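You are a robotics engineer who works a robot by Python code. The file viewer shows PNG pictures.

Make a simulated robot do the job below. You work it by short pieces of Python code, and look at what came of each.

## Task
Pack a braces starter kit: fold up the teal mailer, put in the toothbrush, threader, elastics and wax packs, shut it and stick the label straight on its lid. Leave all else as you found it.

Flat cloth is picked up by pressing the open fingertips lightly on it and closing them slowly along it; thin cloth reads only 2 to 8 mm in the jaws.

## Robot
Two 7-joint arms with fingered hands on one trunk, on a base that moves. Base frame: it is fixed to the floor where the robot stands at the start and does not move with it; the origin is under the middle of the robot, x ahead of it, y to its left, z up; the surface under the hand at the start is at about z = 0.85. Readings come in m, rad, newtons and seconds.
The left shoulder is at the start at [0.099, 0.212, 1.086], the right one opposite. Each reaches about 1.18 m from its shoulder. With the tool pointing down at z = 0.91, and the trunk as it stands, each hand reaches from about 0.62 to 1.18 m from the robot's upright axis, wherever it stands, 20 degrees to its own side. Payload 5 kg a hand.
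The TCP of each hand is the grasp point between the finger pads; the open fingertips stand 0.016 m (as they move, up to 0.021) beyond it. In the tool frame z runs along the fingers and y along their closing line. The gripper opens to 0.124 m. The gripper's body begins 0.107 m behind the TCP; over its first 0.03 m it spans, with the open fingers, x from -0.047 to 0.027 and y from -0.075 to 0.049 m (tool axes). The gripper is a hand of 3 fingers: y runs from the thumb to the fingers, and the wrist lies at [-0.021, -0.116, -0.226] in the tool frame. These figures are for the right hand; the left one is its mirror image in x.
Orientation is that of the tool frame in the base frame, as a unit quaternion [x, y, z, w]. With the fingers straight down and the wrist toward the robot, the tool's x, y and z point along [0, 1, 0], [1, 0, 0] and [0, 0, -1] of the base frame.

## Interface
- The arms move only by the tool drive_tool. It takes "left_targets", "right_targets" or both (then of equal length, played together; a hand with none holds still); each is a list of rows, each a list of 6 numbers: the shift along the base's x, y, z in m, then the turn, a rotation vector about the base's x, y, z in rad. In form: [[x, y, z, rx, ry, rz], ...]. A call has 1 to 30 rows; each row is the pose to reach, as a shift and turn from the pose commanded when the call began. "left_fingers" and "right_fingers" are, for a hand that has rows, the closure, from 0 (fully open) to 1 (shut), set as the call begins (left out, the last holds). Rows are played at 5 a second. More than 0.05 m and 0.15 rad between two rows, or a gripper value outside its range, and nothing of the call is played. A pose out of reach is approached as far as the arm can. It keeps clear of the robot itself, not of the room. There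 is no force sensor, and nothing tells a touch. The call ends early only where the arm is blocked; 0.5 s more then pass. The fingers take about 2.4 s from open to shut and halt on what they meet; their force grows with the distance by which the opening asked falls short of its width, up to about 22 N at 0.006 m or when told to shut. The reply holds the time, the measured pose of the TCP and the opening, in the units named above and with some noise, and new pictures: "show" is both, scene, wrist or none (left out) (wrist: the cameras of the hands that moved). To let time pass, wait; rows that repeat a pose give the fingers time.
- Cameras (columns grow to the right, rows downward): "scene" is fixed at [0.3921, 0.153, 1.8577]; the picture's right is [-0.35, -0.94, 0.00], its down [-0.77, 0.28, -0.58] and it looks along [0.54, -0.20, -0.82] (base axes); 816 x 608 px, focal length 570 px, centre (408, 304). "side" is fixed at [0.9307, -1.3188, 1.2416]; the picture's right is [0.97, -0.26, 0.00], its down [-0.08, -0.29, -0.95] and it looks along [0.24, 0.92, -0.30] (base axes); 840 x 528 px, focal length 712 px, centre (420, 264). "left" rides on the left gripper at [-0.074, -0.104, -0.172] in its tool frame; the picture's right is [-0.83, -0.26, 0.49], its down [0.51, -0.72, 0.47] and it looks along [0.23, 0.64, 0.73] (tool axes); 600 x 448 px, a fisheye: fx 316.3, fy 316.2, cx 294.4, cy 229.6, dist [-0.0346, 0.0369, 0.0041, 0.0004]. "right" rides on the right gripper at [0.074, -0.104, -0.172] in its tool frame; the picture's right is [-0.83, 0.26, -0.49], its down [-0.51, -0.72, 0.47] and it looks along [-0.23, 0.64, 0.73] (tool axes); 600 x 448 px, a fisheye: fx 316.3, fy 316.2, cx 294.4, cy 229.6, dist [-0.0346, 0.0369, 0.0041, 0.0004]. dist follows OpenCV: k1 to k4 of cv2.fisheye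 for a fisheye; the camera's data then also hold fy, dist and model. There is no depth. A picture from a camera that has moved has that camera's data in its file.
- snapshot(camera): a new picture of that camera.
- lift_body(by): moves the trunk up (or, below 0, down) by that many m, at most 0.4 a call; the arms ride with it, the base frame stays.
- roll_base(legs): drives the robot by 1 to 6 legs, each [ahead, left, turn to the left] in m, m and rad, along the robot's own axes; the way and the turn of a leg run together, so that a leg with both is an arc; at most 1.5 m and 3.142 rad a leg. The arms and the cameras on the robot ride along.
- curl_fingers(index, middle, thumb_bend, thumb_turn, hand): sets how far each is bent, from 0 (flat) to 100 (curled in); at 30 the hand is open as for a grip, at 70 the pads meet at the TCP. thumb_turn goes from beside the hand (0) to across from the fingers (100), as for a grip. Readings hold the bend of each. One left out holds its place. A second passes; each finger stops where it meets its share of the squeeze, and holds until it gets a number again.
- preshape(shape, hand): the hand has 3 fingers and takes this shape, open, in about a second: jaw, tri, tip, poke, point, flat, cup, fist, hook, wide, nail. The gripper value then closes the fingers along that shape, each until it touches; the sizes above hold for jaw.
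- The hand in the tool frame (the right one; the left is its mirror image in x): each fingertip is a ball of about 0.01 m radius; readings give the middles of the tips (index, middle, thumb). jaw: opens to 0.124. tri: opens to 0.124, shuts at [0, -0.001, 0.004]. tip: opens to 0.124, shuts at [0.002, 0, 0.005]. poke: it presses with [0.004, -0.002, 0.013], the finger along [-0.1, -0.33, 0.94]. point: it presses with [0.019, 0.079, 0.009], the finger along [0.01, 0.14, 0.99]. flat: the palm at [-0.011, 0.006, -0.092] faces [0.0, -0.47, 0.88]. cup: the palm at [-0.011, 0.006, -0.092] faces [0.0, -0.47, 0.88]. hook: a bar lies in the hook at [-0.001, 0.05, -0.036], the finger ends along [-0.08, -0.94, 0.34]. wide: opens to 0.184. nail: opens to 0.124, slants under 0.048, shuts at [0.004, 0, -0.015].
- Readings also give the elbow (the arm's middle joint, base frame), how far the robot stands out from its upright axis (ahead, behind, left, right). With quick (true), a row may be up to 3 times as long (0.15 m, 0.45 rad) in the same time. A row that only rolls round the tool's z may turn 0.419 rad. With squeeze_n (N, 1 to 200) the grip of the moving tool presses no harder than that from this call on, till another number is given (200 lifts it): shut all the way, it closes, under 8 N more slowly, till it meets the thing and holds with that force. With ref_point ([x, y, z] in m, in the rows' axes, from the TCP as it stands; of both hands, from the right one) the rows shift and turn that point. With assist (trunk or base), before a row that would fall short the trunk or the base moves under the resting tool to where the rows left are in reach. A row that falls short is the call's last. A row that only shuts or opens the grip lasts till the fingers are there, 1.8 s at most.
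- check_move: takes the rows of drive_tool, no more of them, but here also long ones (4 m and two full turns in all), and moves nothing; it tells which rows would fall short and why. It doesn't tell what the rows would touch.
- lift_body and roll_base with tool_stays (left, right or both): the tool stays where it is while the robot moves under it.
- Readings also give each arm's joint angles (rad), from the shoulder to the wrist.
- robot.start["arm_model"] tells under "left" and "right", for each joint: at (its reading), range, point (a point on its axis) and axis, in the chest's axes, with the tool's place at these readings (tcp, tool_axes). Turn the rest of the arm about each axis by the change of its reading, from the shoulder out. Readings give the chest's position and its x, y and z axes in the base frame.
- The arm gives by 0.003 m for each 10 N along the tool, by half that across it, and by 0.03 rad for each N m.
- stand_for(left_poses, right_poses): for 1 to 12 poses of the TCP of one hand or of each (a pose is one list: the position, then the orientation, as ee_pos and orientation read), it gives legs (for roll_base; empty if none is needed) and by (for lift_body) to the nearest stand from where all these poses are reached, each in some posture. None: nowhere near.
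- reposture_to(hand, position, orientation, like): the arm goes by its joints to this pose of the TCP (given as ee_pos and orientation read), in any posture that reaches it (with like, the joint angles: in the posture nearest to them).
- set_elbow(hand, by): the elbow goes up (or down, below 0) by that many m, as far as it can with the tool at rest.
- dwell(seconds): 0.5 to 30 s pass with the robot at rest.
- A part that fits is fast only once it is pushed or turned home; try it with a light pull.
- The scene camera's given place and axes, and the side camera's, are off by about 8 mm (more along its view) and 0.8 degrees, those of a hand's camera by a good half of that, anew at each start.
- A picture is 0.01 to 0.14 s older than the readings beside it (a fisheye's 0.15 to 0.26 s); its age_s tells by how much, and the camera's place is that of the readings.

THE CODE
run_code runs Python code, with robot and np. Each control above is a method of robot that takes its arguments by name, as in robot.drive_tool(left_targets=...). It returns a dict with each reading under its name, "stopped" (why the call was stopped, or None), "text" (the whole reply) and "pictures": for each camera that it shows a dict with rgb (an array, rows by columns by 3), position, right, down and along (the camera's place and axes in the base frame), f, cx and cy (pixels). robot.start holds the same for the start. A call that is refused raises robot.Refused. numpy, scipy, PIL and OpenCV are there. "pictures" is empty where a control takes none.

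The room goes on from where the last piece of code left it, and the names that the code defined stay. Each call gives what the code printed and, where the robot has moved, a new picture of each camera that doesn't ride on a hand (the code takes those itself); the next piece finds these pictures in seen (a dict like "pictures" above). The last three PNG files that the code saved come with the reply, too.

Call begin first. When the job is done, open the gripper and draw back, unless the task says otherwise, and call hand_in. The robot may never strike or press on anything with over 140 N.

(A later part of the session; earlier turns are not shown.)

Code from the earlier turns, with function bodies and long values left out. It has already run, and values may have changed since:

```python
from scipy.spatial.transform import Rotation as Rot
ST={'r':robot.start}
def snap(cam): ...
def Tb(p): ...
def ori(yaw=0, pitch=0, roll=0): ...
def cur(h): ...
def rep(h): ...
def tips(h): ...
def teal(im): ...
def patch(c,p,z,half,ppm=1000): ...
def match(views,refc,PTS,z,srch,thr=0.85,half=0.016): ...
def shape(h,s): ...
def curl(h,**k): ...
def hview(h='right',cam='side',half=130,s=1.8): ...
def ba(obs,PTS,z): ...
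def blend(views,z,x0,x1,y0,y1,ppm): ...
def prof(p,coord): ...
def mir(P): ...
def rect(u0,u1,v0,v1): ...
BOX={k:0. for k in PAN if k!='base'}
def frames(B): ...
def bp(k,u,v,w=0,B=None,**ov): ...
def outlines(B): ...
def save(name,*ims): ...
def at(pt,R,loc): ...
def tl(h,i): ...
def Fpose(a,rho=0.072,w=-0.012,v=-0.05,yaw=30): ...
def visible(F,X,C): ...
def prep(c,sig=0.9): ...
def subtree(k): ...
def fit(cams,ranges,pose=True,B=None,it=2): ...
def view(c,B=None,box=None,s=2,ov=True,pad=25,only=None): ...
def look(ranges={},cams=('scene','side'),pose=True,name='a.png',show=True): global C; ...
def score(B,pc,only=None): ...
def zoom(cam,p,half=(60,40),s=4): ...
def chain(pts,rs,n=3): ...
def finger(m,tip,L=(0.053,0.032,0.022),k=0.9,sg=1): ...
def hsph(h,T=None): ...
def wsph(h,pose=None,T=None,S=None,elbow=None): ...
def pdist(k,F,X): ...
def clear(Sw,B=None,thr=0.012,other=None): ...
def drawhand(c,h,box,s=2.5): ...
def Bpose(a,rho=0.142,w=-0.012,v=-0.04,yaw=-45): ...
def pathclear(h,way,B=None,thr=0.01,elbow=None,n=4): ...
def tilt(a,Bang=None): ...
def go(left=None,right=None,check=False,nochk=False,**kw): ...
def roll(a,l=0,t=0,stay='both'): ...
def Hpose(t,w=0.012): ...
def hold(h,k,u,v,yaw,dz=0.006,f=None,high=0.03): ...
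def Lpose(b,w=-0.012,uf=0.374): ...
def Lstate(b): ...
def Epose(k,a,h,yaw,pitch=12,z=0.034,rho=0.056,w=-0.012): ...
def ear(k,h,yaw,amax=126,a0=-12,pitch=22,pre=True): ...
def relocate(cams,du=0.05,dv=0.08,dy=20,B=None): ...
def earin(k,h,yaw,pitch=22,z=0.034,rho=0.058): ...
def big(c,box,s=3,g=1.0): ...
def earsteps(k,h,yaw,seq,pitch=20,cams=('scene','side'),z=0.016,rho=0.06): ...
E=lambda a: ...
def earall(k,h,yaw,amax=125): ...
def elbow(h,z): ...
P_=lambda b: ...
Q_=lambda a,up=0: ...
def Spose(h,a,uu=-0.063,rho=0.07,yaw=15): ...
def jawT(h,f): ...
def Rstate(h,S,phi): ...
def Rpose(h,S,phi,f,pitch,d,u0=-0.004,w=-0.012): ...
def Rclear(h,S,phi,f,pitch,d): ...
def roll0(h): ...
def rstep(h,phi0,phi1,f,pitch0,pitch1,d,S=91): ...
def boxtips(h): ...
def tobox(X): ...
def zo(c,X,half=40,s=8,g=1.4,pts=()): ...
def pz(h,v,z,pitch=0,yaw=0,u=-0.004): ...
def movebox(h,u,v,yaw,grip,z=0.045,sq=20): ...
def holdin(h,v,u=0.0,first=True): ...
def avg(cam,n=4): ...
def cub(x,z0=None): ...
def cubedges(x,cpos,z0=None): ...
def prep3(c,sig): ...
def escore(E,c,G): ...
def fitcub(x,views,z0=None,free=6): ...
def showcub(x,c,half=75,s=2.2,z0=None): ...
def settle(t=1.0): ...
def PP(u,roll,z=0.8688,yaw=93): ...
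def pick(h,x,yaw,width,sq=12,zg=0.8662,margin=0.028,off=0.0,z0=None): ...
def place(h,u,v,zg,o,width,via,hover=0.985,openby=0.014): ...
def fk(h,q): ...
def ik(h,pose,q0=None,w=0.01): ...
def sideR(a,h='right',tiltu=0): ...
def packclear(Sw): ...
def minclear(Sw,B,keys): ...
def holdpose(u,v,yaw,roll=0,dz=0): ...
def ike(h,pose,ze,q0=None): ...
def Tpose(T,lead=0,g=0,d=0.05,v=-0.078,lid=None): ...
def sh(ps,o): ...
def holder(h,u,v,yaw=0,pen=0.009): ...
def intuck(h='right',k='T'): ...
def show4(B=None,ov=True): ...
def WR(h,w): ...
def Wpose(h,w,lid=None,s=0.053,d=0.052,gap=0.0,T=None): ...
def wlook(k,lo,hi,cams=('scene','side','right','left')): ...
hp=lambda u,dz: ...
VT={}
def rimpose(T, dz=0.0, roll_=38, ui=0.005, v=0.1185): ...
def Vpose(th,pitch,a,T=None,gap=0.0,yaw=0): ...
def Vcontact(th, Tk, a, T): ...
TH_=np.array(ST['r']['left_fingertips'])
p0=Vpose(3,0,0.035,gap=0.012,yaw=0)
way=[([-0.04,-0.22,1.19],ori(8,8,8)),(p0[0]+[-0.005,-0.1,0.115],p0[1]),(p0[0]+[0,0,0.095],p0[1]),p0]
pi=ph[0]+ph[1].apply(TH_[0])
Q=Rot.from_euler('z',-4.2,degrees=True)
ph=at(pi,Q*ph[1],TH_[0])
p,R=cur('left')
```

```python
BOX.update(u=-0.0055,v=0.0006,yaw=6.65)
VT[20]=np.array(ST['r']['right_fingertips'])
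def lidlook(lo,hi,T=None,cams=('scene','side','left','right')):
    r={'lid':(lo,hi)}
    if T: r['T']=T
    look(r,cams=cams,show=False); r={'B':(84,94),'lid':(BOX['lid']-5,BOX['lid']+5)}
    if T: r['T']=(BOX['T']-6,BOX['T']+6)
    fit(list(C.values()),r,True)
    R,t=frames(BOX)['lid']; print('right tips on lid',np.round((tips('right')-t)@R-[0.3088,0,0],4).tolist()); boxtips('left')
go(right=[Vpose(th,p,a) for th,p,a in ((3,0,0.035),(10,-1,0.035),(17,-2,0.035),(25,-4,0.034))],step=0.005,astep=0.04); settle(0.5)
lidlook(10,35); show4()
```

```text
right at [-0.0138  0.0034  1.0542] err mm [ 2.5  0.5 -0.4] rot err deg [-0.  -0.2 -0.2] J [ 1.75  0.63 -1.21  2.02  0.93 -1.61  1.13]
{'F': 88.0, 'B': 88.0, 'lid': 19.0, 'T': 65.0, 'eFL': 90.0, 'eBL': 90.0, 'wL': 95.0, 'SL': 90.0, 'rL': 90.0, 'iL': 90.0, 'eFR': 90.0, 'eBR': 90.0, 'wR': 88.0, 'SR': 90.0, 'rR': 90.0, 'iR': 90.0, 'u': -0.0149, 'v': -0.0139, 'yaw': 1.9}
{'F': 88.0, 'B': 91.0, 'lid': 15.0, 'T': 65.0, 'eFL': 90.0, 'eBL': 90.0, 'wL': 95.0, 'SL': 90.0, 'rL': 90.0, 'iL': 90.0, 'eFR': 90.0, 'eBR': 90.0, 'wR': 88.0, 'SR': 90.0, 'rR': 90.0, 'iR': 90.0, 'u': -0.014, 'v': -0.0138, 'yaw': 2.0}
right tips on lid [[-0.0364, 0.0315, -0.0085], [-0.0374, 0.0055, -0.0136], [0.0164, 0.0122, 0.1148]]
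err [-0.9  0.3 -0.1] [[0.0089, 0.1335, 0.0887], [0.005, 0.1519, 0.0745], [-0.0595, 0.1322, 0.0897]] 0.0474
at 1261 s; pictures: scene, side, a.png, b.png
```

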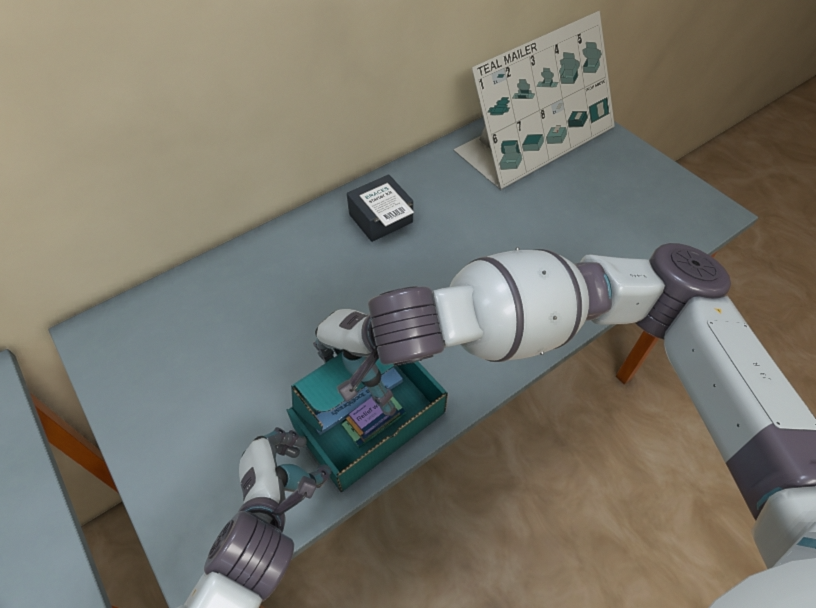

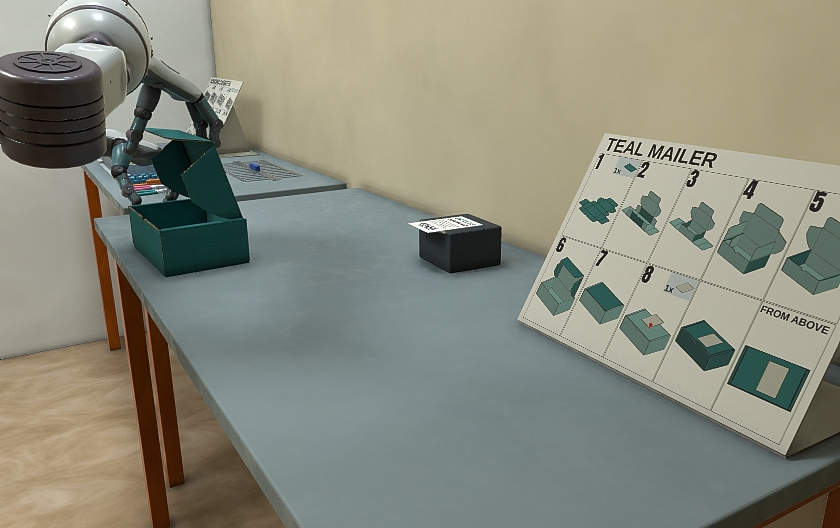

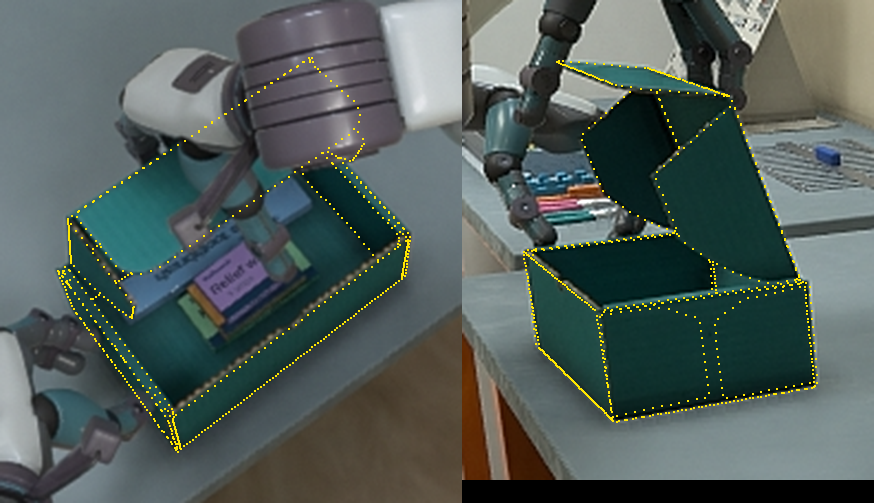

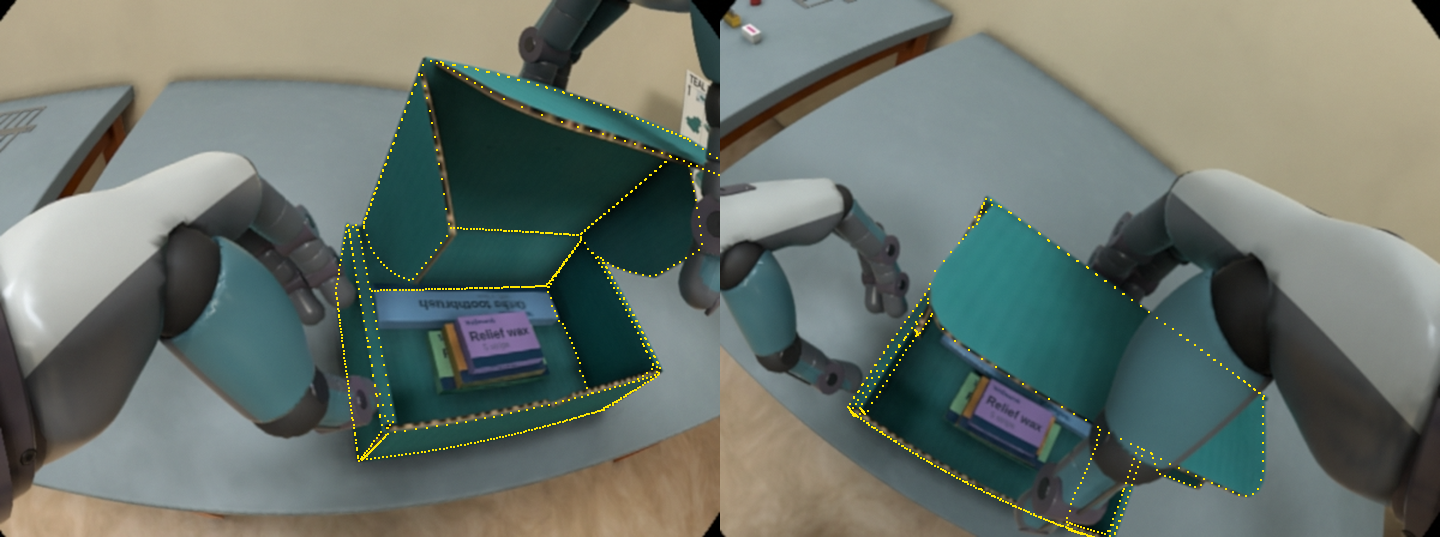

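```python
p,R=cur('left')
go(left=[(p+[0,0.02,0.005],R),(p+[0,0.08,0.05],R),(p+[0,0.12,0.17],R)],step=0.012,quiet=True)
go(left=([-0.04,0.2,1.15],ori(-65,0,0)),lf=1.0); settle(1.0)
lidlook(5,30,T=(58,72)); show4()
TL=np.array(ST['r']['left_fingertips']); print(TL)
def Kpose(th,Tk,d=0.03,v=0.07,gap=0.0,yaw=-65):
    R=ori(BOX['yaw']+yaw,0,0); B={**BOX,'lid':th,'T':Tk}; n=frames(B)['T'][0][:,2]
    i=int(np.argmax(R.apply(TL)@n))
    return at(bp('T',0.3088+d,v,-0.0115-gap,B=B),R,TL[i])
VV=-0.015
for th,p,a in ((15,-4,0.035),(25,-6,0.033),(37,-8,0.03),(48,-10,0.03)):
    B={**BOX,'lid':th,'T':74}; Lw=wsph('left',Kpose(th,74),elbow=np.array([-0.35,0.6,1.2])); Rw=wsph('right',Vpose(th,p,a),elbow=np.array([-0.27,-0.45,1.17]))
    print(th,clear(Lw,B,0.02,other=Rw),'|',clear(Rw,B,0.02))
```

```text
left at [-0.0398  0.1993  1.1499] err mm [ 0.2 -0.7 -0.1] rot err deg [ 0.  -0.3  0. ] J [ 1.79  0.98 -1.03  1.94  1.7  -1.31 -0.19]
{'F': 88.0, 'B': 91.0, 'lid': 11.0, 'T': 58.0, 'eFL': 90.0, 'eBL': 90.0, 'wL': 95.0, 'SL': 90.0, 'rL': 90.0, 'iL': 90.0, 'eFR': 90.0, 'eBR': 90.0, 'wR': 88.0, 'SR': 90.0, 'rR': 90.0, 'iR': 90.0, 'u': -0.0134, 'v': -0.0107, 'yaw': 4.4}
{'F': 88.0, 'B': 93.0, 'lid': 8.0, 'T': 57.0, 'eFL': 90.0, 'eBL': 90.0, 'wL': 95.0, 'SL': 90.0, 'rL': 90.0, 'iL': 90.0, 'eFR': 90.0, 'eBR': 90.0, 'wR': 88.0, 'SR': 90.0, 'rR': 90.0, 'iR': 90.0, 'u': -0.0132, 'v': -0.0103, 'yaw': 4.4}
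right tips on lid [[-0.0385, 0.0259, -0.0045], [-0.0383, 0.0017, -0.0042], [0.0042, 0.0137, 0.1279]]
err [ 0.4 -1.  -0.3] [[-0.0148, 0.2033, 0.2932], [0.0053, 0.214, 0.295], [-0.0111, 0.2165, 0.2955]] 0.0
[[-0.0071  0.0053  0.0045]
 [ 0.0155  0.0024  0.0028]
 [ 0.001  -0.0057  0.0022]]
15 index-T:0 middle-T:1 thumb-T:2 middle-lid:4 index-o_palm:12 index-lid:18 thumb-lid:19 | middle-lid:0 index-lid:1
25 index-o_palm:0 middle-T:0 index-T:2 thumb-T:4 index-o_thumb:5 palm-o_palm:5 middle-o_palm:9 palm-o_thumb:11 middle-lid:12 | middle-lid:0 index-lid:1
37 middle-T:0 index-T:6 thumb-T:7 index-o_thumb:8 middle-lid:10 palm-o_thumb:10 index-o_palm:11 palm-o_palm:11 middle-o_palm:13 | middle-lid:0 index-lid:1
48 middle-T:-2 middle-lid:7 index-T:10 thumb-T:10 index-o_thumb:14 palm-o_thumb:15 palm-o_palm:19 | middle-lid:0 index-lid:1
at 1271 s; pictures: scene, side, a.png, b.png
```

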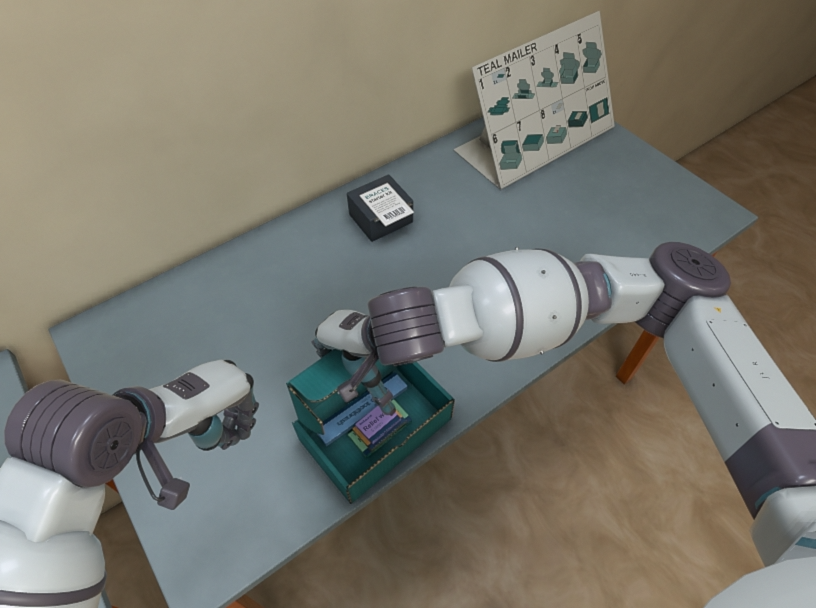

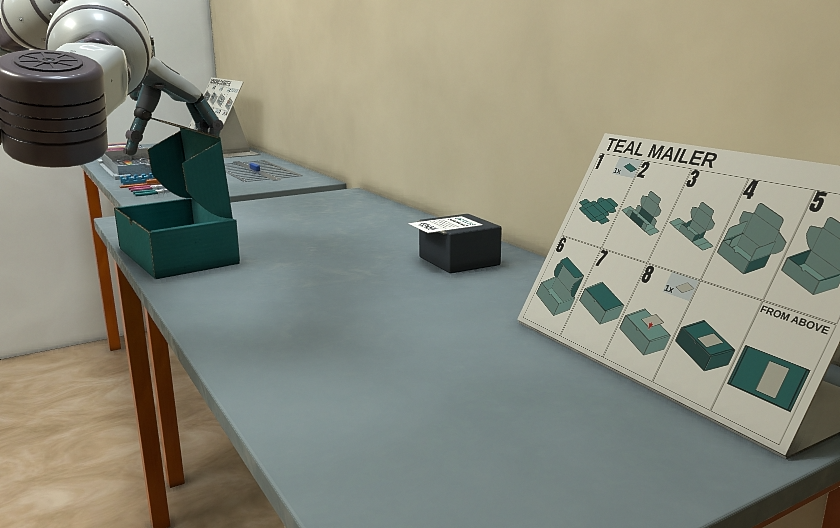

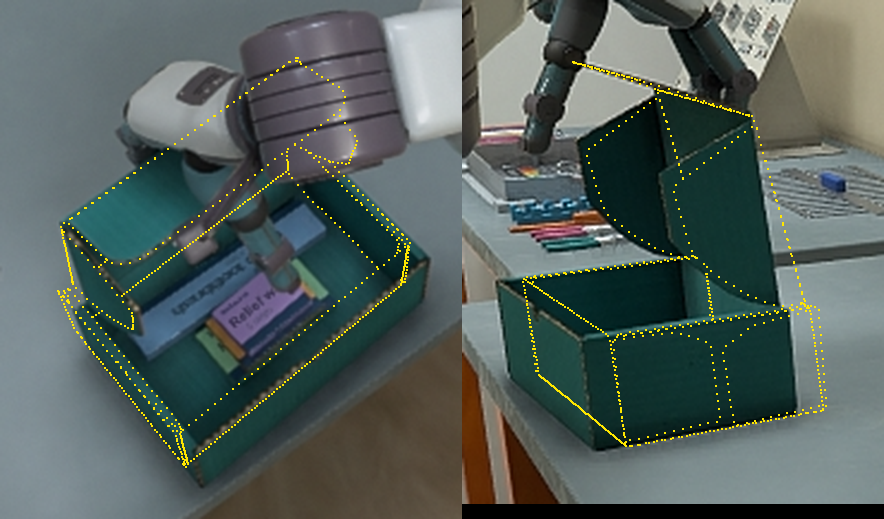

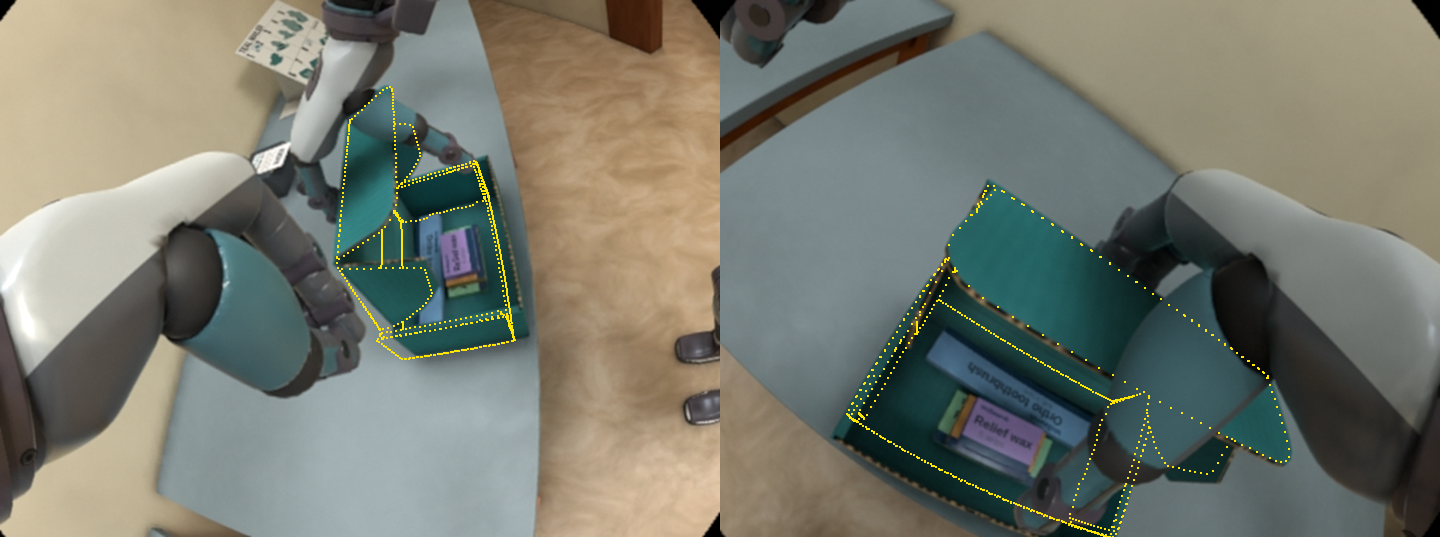

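```python
p,R=cur('right')
go(right=[(p+[0.012,0,0.004],R),(p+[0.014,0,0.05],R),(p+[0.014,0,0.11],R)],step=0.008,quiet=True)
go(right=[([0.0,-0.12,1.18],R),([-0.04,-0.26,1.12],ori(30,5,5))],quiet=True); settle(0.5)
BOX.update(B=88,lid=4,T=65,u=-0.035)
relocate([snap('scene'),snap('side')],0.02,0.02,6)
look({'lid':(0,12),'T':(58,72),'B':(85,93)},cams=('scene','side','left','right'),show=False); show4()
```

```text
{'F': 88.0, 'B': 85.0, 'lid': 11.0, 'T': 61.0, 'eFL': 90.0, 'eBL': 90.0, 'wL': 95.0, 'SL': 90.0, 'rL': 90.0, 'iL': 90.0, 'eFR': 90.0, 'eBR': 90.0, 'wR': 88.0, 'SR': 90.0, 'rR': 90.0, 'iR': 90.0, 'u': -0.0376, 'v': -0.0129, 'yaw': 4.1}
at 1278 s; pictures: scene, side, a.png, b.png
```

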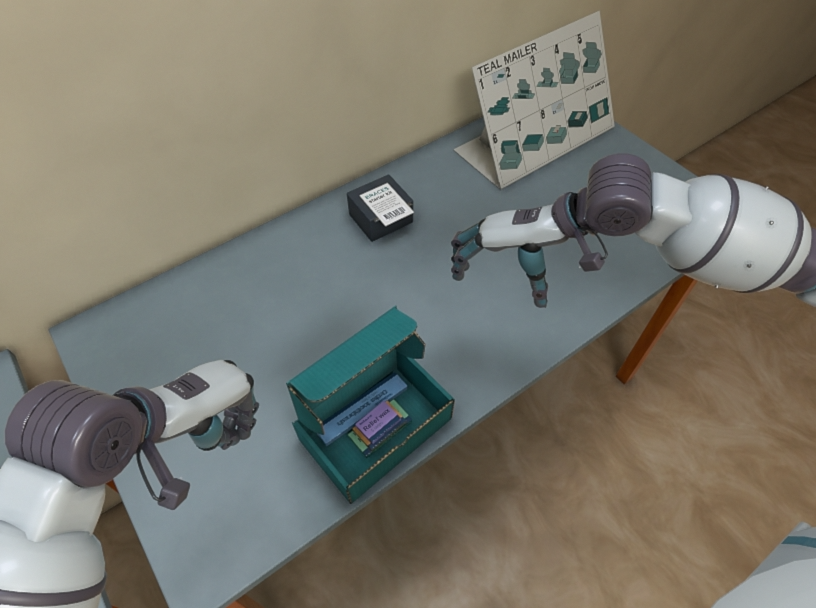

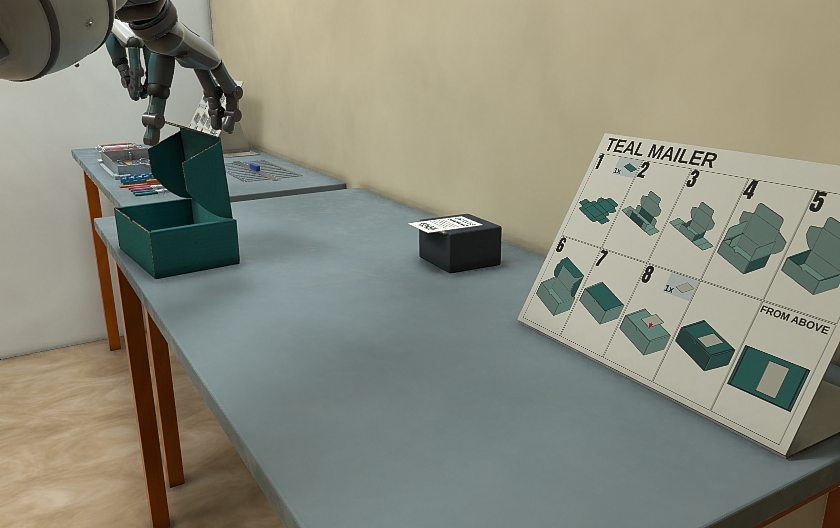

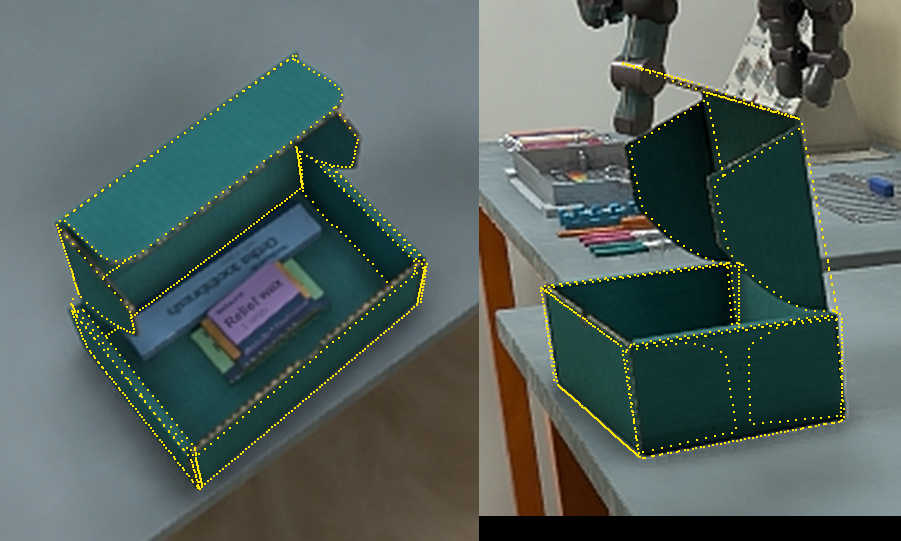

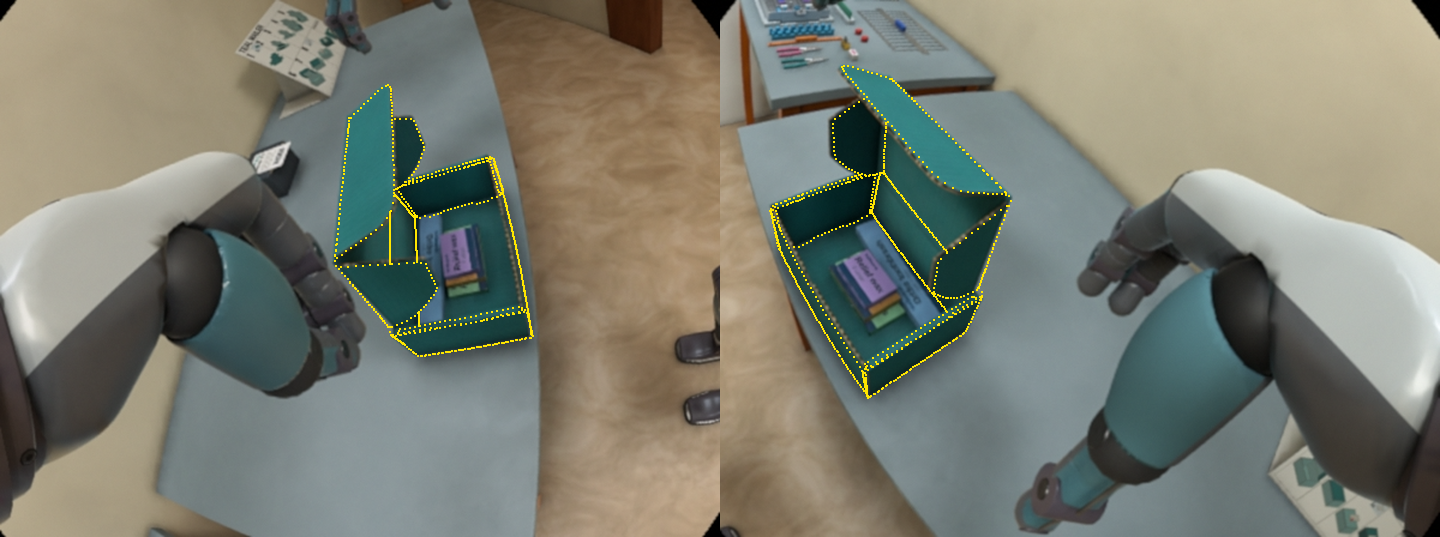

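```python
BOX.update(B=88,lid=8,T=63); fit(list(C.values()),{'lid':(4,12),'T':(58,68)},True)
shape('right','jaw'); go(right=cur('right'),rf=0.0,quiet=True); settle(0.8); TR=np.array(ST['r']['right_fingertips'])
def pushpose(u0,yaw,z=0.022,v0=None):
    R=ori(90,0,-15); d=R.apply(TR[1]-TR[2]); R=Rot.from_euler('z',yaw+np.degrees(np.arctan2(d[0],d[1]))+0.6,degrees=True)*R
    B={**BOX,'u':u0,'yaw':yaw}
    if v0 is not None: B['v']=v0
    return at(bp('base',-0.0776-0.012,0,z,B=B),R,(TR[1]+TR[2])/2)
p0=pushpose(BOX['u']-0.015,BOX['yaw'])
way=[([-0.13,-0.2,1.06],ori(70,0,-10)),(p0[0]+[-0.01,0,0.11],p0[1]),p0]
pathclear('right',way,thr=0.012); print(clear(wsph('right',pushpose(BOX['u'],BOX['yaw'])),thr=0.02))
go(right=way+[pushpose(0.075,2)],check=True)
```

```text
{'F': 88.0, 'B': 88.0, 'lid': 6.0, 'T': 64.0, 'eFL': 90.0, 'eBL': 90.0, 'wL': 95.0, 'SL': 90.0, 'rL': 90.0, 'iL': 90.0, 'eFR': 90.0, 'eBR': 90.0, 'wR': 88.0, 'SR': 90.0, 'rR': 90.0, 'iR': 90.0, 'u': -0.0374, 'v': -0.0128, 'yaw': 4.3}
right jaw [30.0, 30.0, 33.0, 97.0] [[0.0088, 0.0713, 0.0042], [-0.0162, 0.0705, 0.0055], [0.0008, -0.0723, 0.0023]] 0.1186
2 3 thumb-TABLE:12
thumb-F:0 middle-F:1 thumb-TABLE:12 middle-TABLE:13 thumb-base:13 middle-base:15 index-TABLE:19
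every row is in reach
right fingertips at the last pose, as now bent (base frame): [[0.777, 0.132, 0.87], [0.799, 0.143, 0.875], [0.848, 0.007, 0.874]]
at 1280 s; pictures: scene, side
```

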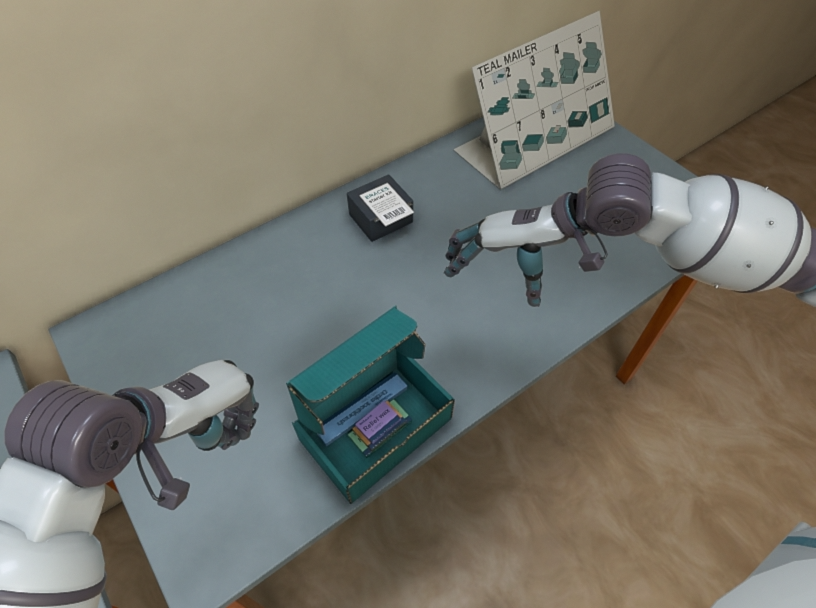

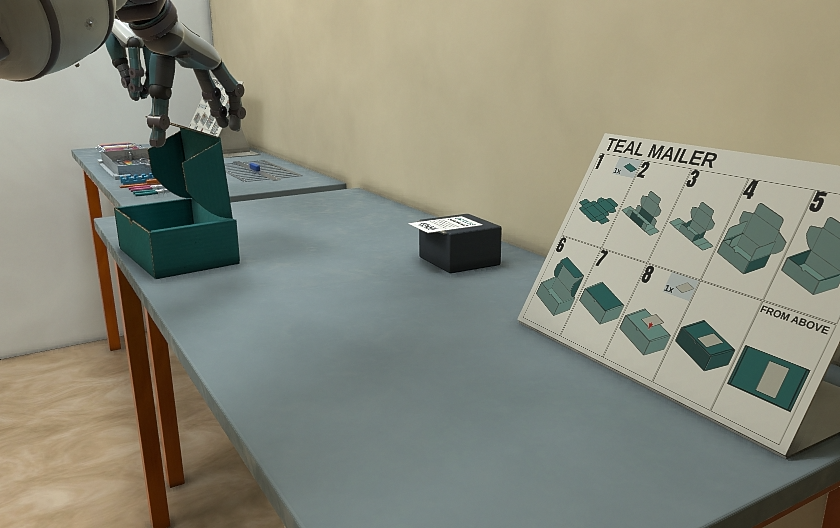

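```python
go(left=([-0.02,0.26,1.15],None),quiet=True)
go(right=way[:2],quiet=True); go(right=way[2],step=0.015,quiet=True)
go(right=[pushpose(BOX['u'],BOX['yaw']),pushpose(0.075,3)],step=0.007); settle(0.5)
p,R=cur('right'); go(right=[(p+[-0.025,0,0.005],R),(p+[-0.04,0,0.11],R),([-0.04,-0.22,1.08],ori(40,5,0))],step=0.02,quiet=True); settle(0.5)
BOX.update(u=0.075,yaw=3)
relocate([snap('scene'),snap('side')],0.015,0.015,5)
look({'lid':(0,12),'T':(58,72),'F':(85,93)},cams=('scene','side','left','right'),show=False); show4()
```

```text
right at [-0.0239 -0.0199  0.8747] err mm [-0.9 -1.7 -1.1] rot err deg [ 0.  -0.  -0.1] J [ 1.44  0.74 -1.17  1.81  1.51 -1.05 -0.96]
{'F': 88.0, 'B': 88.0, 'lid': 7.0, 'T': 65.0, 'eFL': 90.0, 'eBL': 90.0, 'wL': 95.0, 'SL': 90.0, 'rL': 90.0, 'iL': 90.0, 'eFR': 90.0, 'eBR': 90.0, 'wR': 88.0, 'SR': 90.0, 'rR': 90.0, 'iR': 90.0, 'u': 0.0723, 'v': -0.0118, 'yaw': 4.6}
at 1297 s; pictures: scene, side, a.png, b.png
```

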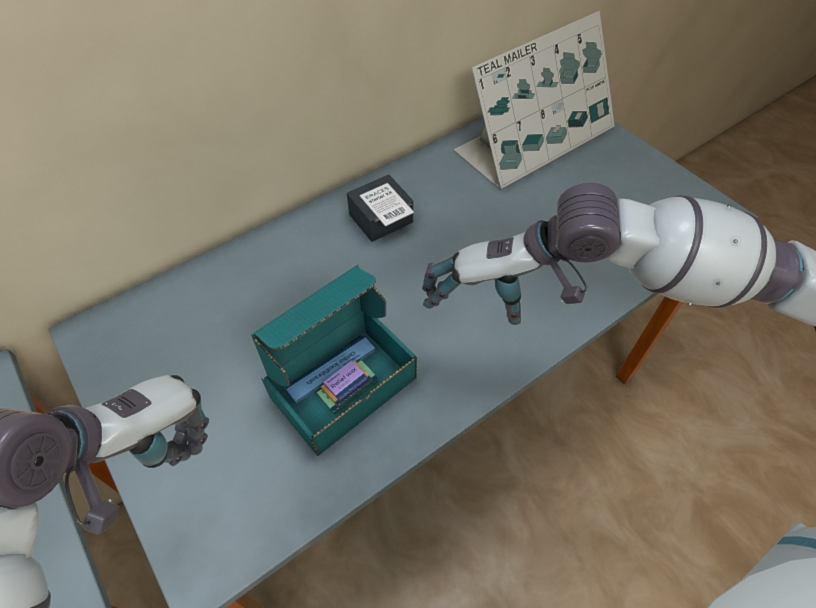

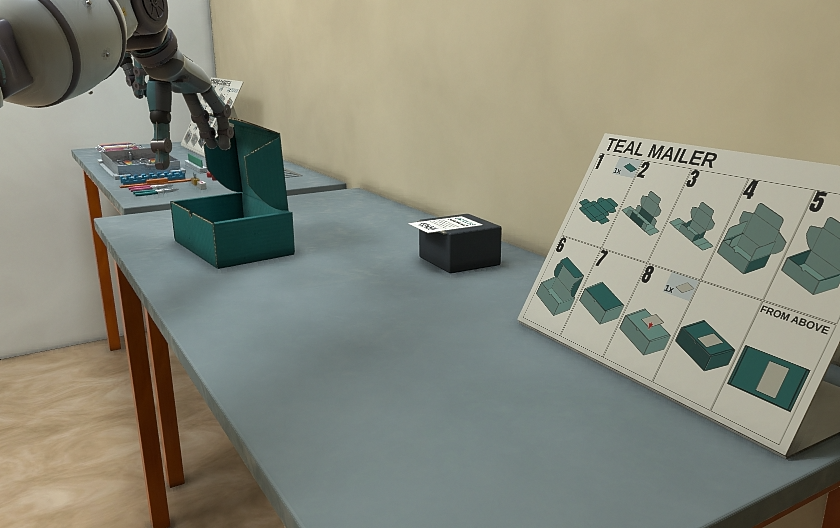

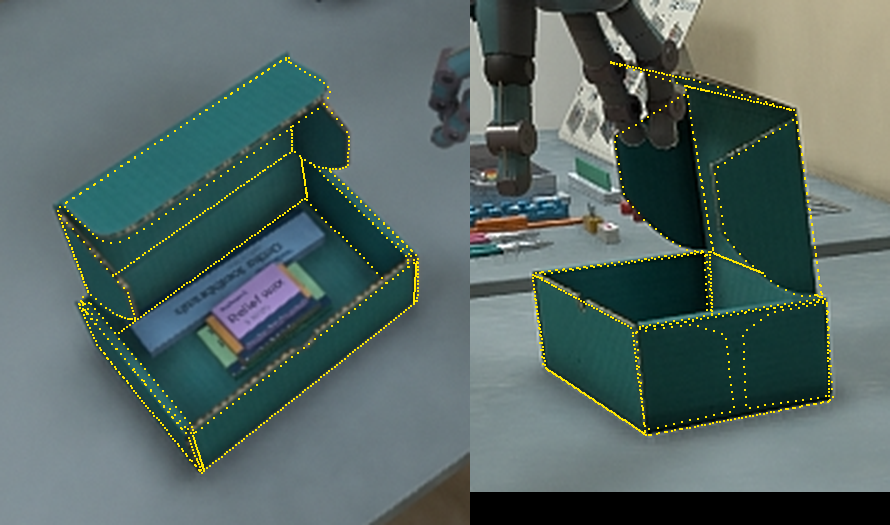

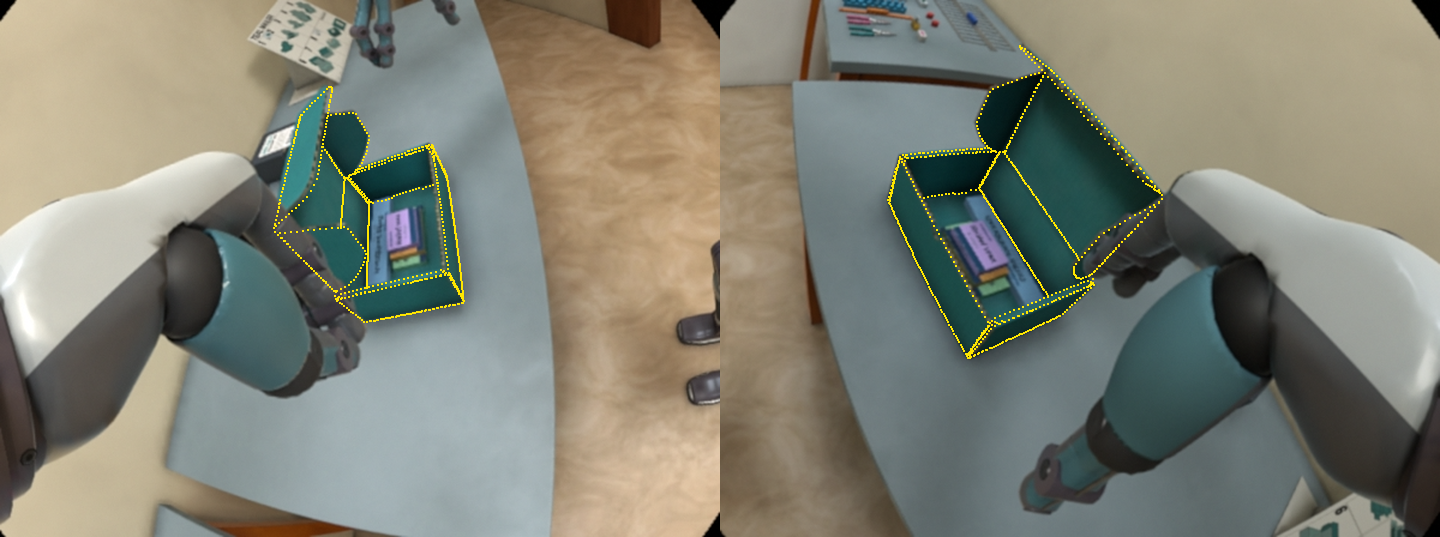

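```python
BOX.update(F=89,lid=6,T=64)
go(right=cur('right'),rf=0.25,quiet=True); settle(0.8); curl('right',index=40,middle=40,thumb_bend=20,thumb_turn=100); settle(0.8)
VT[20]=np.array(ST['r']['right_fingertips']); TL=np.array(ST['r']['left_fingertips'])
def Kpose(th,Tk,d=0.028,v=0.06,gap=0.0,Bw=None):
    R=ori(BOX['yaw']-80,15,0); B={**BOX,'lid':th,'T':Tk,'B':Bw or BOX['B']}; n=frames(B)['T'][0][:,2]
    p,R=at(bp('T',0.3088+d,v,-0.012-gap,B=B),R,TL[1])
    return (p-n*max(0,(R.apply(TL-TL[1])@n).max()),R)
def Vpose(th,pitch,a,T=None,gap=0.0,yaw=0,Bw=None):
    T=VT[20] if T is None else T
    return at(bp('lid',0.3088-a,VV,-0.0115-gap,lid=th,B={**BOX,'B':Bw or BOX['B']}),ori(BOX['yaw']+yaw,pitch,0),(T[0]+T[1])/2)
VV=-0.035
for th,p,a in ((6,0,0.035),(15,-3,0.035),(25,-6,0.033),(37,-8,0.03),(48,-10,0.03)):
    B={**BOX,'lid':th,'T':76}; ps=Kpose(th,76); Lw=wsph('left',ps,elbow=np.array([-0.3,0.55,1.2])); Rw=wsph('right',Vpose(th,p,a),elbow=np.array([-0.2,-0.45,1.17]))
    Rk,tk=frames(B)['T']; print(th,((ps[0]+ps[1].apply(TL)-tk)@Rk-[0.3088,0,0]).round(3).tolist(),clear(Lw,B,0.02,other=Rw),'|',clear(Rw,B,0.015))
p0=Vpose(6,0,0.035,gap=0.012); k0=Kpose(6,64,gap=0.008)
wr=[([0.02,-0.22,1.19],ori(15,3,0)),(p0[0]+[-0.005,-0.1,0.115],p0[1]),(p0[0]+[0,0,0.095],p0[1]),p0]
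wl=[(k0[0]+[0,0.1,0.05],k0[1]),(k0[0]+[0,0,0.03],k0[1]),k0]
pathclear('right',wr,thr=0.01); pathclear('left',wl,thr=0.006)
go(right=wr[:3],step=0.025,quiet=True); go(right=wr[3],step=0.012); go(left=wl[:2],step=0.02,quiet=True); go(left=wl[2],step=0.008); settle(0.5)
look({'lid':(2,10),'T':(58,70)},cams=('scene','side','left','right'),show=False); show4(); print(clear(wsph('left'),thr=0.03,other=wsph('right')))
```

```text
right {'index': 40, 'middle': 40, 'thumb_bend': 20, 'thumb_turn': 100} [40.0, 40.0, 36.0, 99.0] [[0.0082, 0.0557, 0.0047], [-0.0151, 0.0559, 0.0061], [0.0001, -0.0813, -0.0018]]
6 [[0.049, 0.053, -0.012], [0.028, 0.06, -0.017], [0.043, 0.065, -0.012]] index-T:1 thumb-T:1 middle-T:5 | index-lid:0 middle-lid:0
15 [[0.05, 0.053, -0.013], [0.028, 0.06, -0.014], [0.044, 0.065, -0.012]] thumb-T:0 index-T:1 middle-T:2 middle-lid:20 | index-lid:0 middle-lid:0
25 [[0.05, 0.053, -0.015], [0.028, 0.06, -0.012], [0.044, 0.065, -0.013]] middle-T:1 thumb-T:1 index-T:3 middle-lid:18 | index-lid:0 middle-lid:0
37 [[0.049, 0.053, -0.019], [0.028, 0.06, -0.012], [0.043, 0.065, -0.016]] middle-T:0 thumb-T:5 index-T:7 middle-lid:17 | index-lid:0 middle-lid:0
48 [[0.047, 0.053, -0.023], [0.028, 0.06, -0.012], [0.042, 0.065, -0.019]] middle-T:1 thumb-T:8 index-T:11 middle-lid:14 | middle-lid:-1 index-lid:1
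right at [ 0.112  -0.0402  1.0546] err mm [-1.9 -0.  -1.3] rot err deg [-0.1 -0.2  0.3] J [ 1.74  0.6  -1.17  1.74  0.86 -1.47  0.93]
left at [0.1056 0.0529 1.123 ] err mm [ 0.1  1.6 -0.2] rot err deg [-0.2  0.1  0.2] J [ 1.73  0.62 -1.03  1.51  1.76 -1.13 -0.55]
{'F': 89.0, 'B': 88.0, 'lid': 6.0, 'T': 66.0, 'eFL': 90.0, 'eBL': 90.0, 'wL': 95.0, 'SL': 90.0, 'rL': 90.0, 'iL': 90.0, 'eFR': 90.0, 'eBR': 90.0, 'wR': 88.0, 'SR': 90.0, 'rR': 90.0, 'iR': 90.0, 'u': 0.0732, 'v': -0.0114, 'yaw': 4.5}
index-T:10 thumb-T:11 middle-T:18 index-o_palm:24 middle-o_palm:27 middle-lid:29
at 1312 s; pictures: scene, side, a.png, b.png
```

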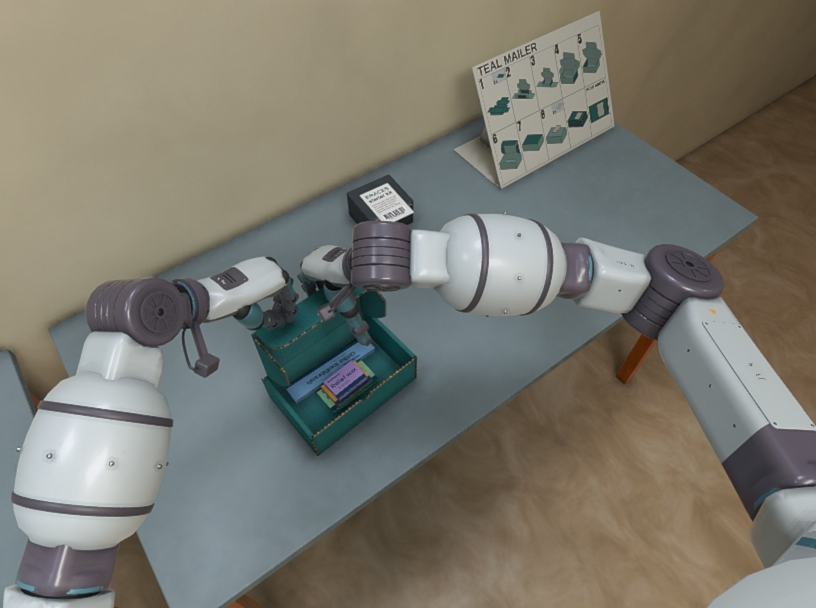

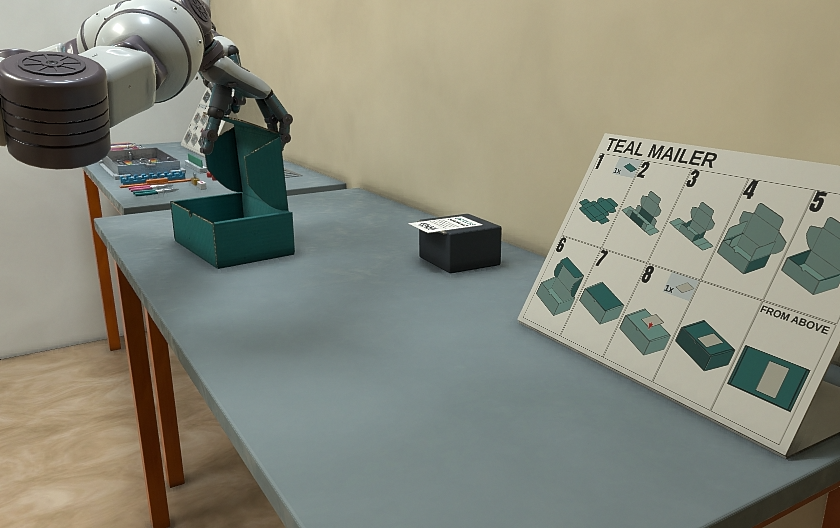

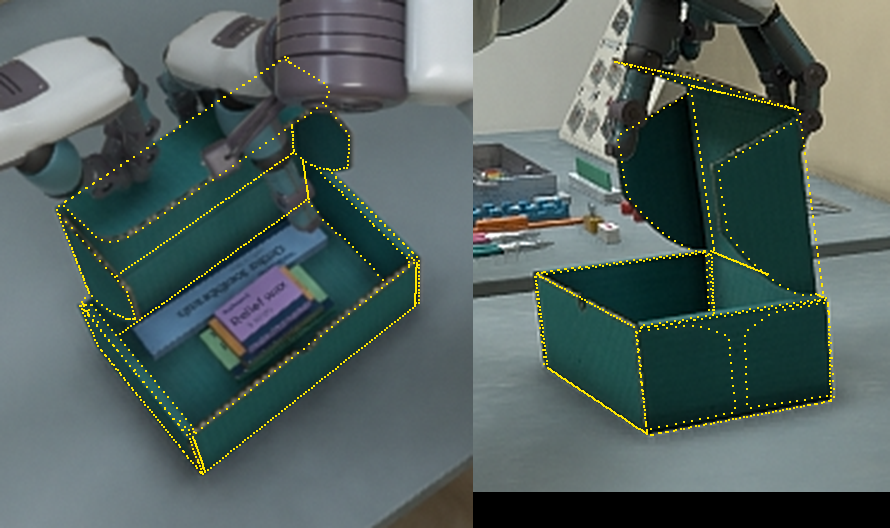

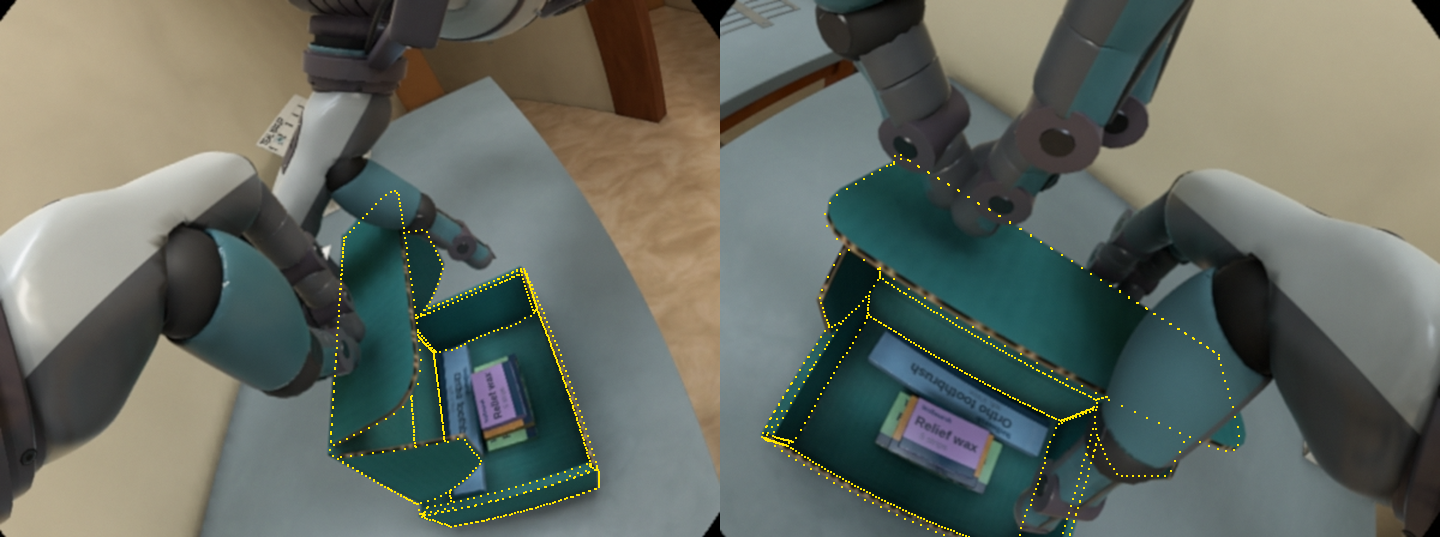

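```python
def lidlook(lo,hi,T=None,cams=('scene','side','left','right')):
    r={'lid':(lo,hi)}
    if T: r['T']=T
    look(r,cams=cams,show=False); r={'lid':(BOX['lid']-4,BOX['lid']+4),'B':(86,93)}
    if T: r['T']=(BOX['T']-6,BOX['T']+6)
    fit(list(C.values()),r,True)
    F=frames(BOX)
    for h in('right','left'):
        for k in('lid','T'):
            R,t=F[k]; print(h,'on',k,np.round((tips(h)-t)@R-[0.3088,0,0],3).tolist(),end=' ')
        print()
seq=[(6,0,0.035,66,88,0.003),(10,-1,0.035,73,89,0.002),(16,-3,0.035,78,90,0.0),(23,-5,0.034,79,90.5,0.0)]
go(right=[Vpose(th,p,a,gap=g,Bw=b) for th,p,a,T,b,g in seq],left=[Kpose(th,T,d=0.021,Bw=b) for th,p,a,T,b,g in seq],step=0.004,astep=0.04); settle(0.5)
BOX['B']=90; lidlook(10,35,T=(60,92)); show4()
```

```text
left at [0.045  0.047  1.0829] err mm [-1.1  0.1  1.8] rot err deg [-0.2 -0.1  0.1] J [ 1.65  0.7  -1.04  1.71  1.7  -1.05 -0.45]
right at [ 0.0613 -0.0433  1.0556] err mm [0.2 0.7 0.1] rot err deg [-0.1 -0.4  0.1] J [ 1.74  0.63 -1.16  1.83  0.94 -1.56  0.97]
{'F': 89.0, 'B': 90.0, 'lid': 26.0, 'T': 71.0, 'eFL': 90.0, 'eBL': 90.0, 'wL': 95.0, 'SL': 90.0, 'rL': 90.0, 'iL': 90.0, 'eFR': 90.0, 'eBR': 90.0, 'wR': 88.0, 'SR': 90.0, 'rR': 90.0, 'iR': 90.0, 'u': 0.0743, 'v': -0.0111, 'yaw': 4.7}
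{'F': 89.0, 'B': 92.0, 'lid': 24.0, 'T': 69.0, 'eFL': 90.0, 'eBL': 90.0, 'wL': 95.0, 'SL': 90.0, 'rL': 90.0, 'iL': 90.0, 'eFR': 90.0, 'eBR': 90.0, 'wR': 88.0, 'SR': 90.0, 'rR': 90.0, 'iR': 90.0, 'u': 0.0756, 'v': -0.0113, 'yaw': 4.4}
right on lid [[-0.034, -0.023, -0.017], [-0.035, -0.046, -0.017], [0.041, -0.03, 0.099]] right on T [[-0.028, -0.023, 0.025], [-0.028, -0.046, 0.027], [0.107, -0.03, -0.003]] 
left on lid [[0.029, 0.052, 0.035], [0.019, 0.06, 0.012], [0.025, 0.065, 0.026]] left on T [[0.043, 0.052, -0.014], [0.017, 0.06, -0.013], [0.033, 0.065, -0.014]]
at 1318 s; pictures: scene, side, a.png, b.png
```

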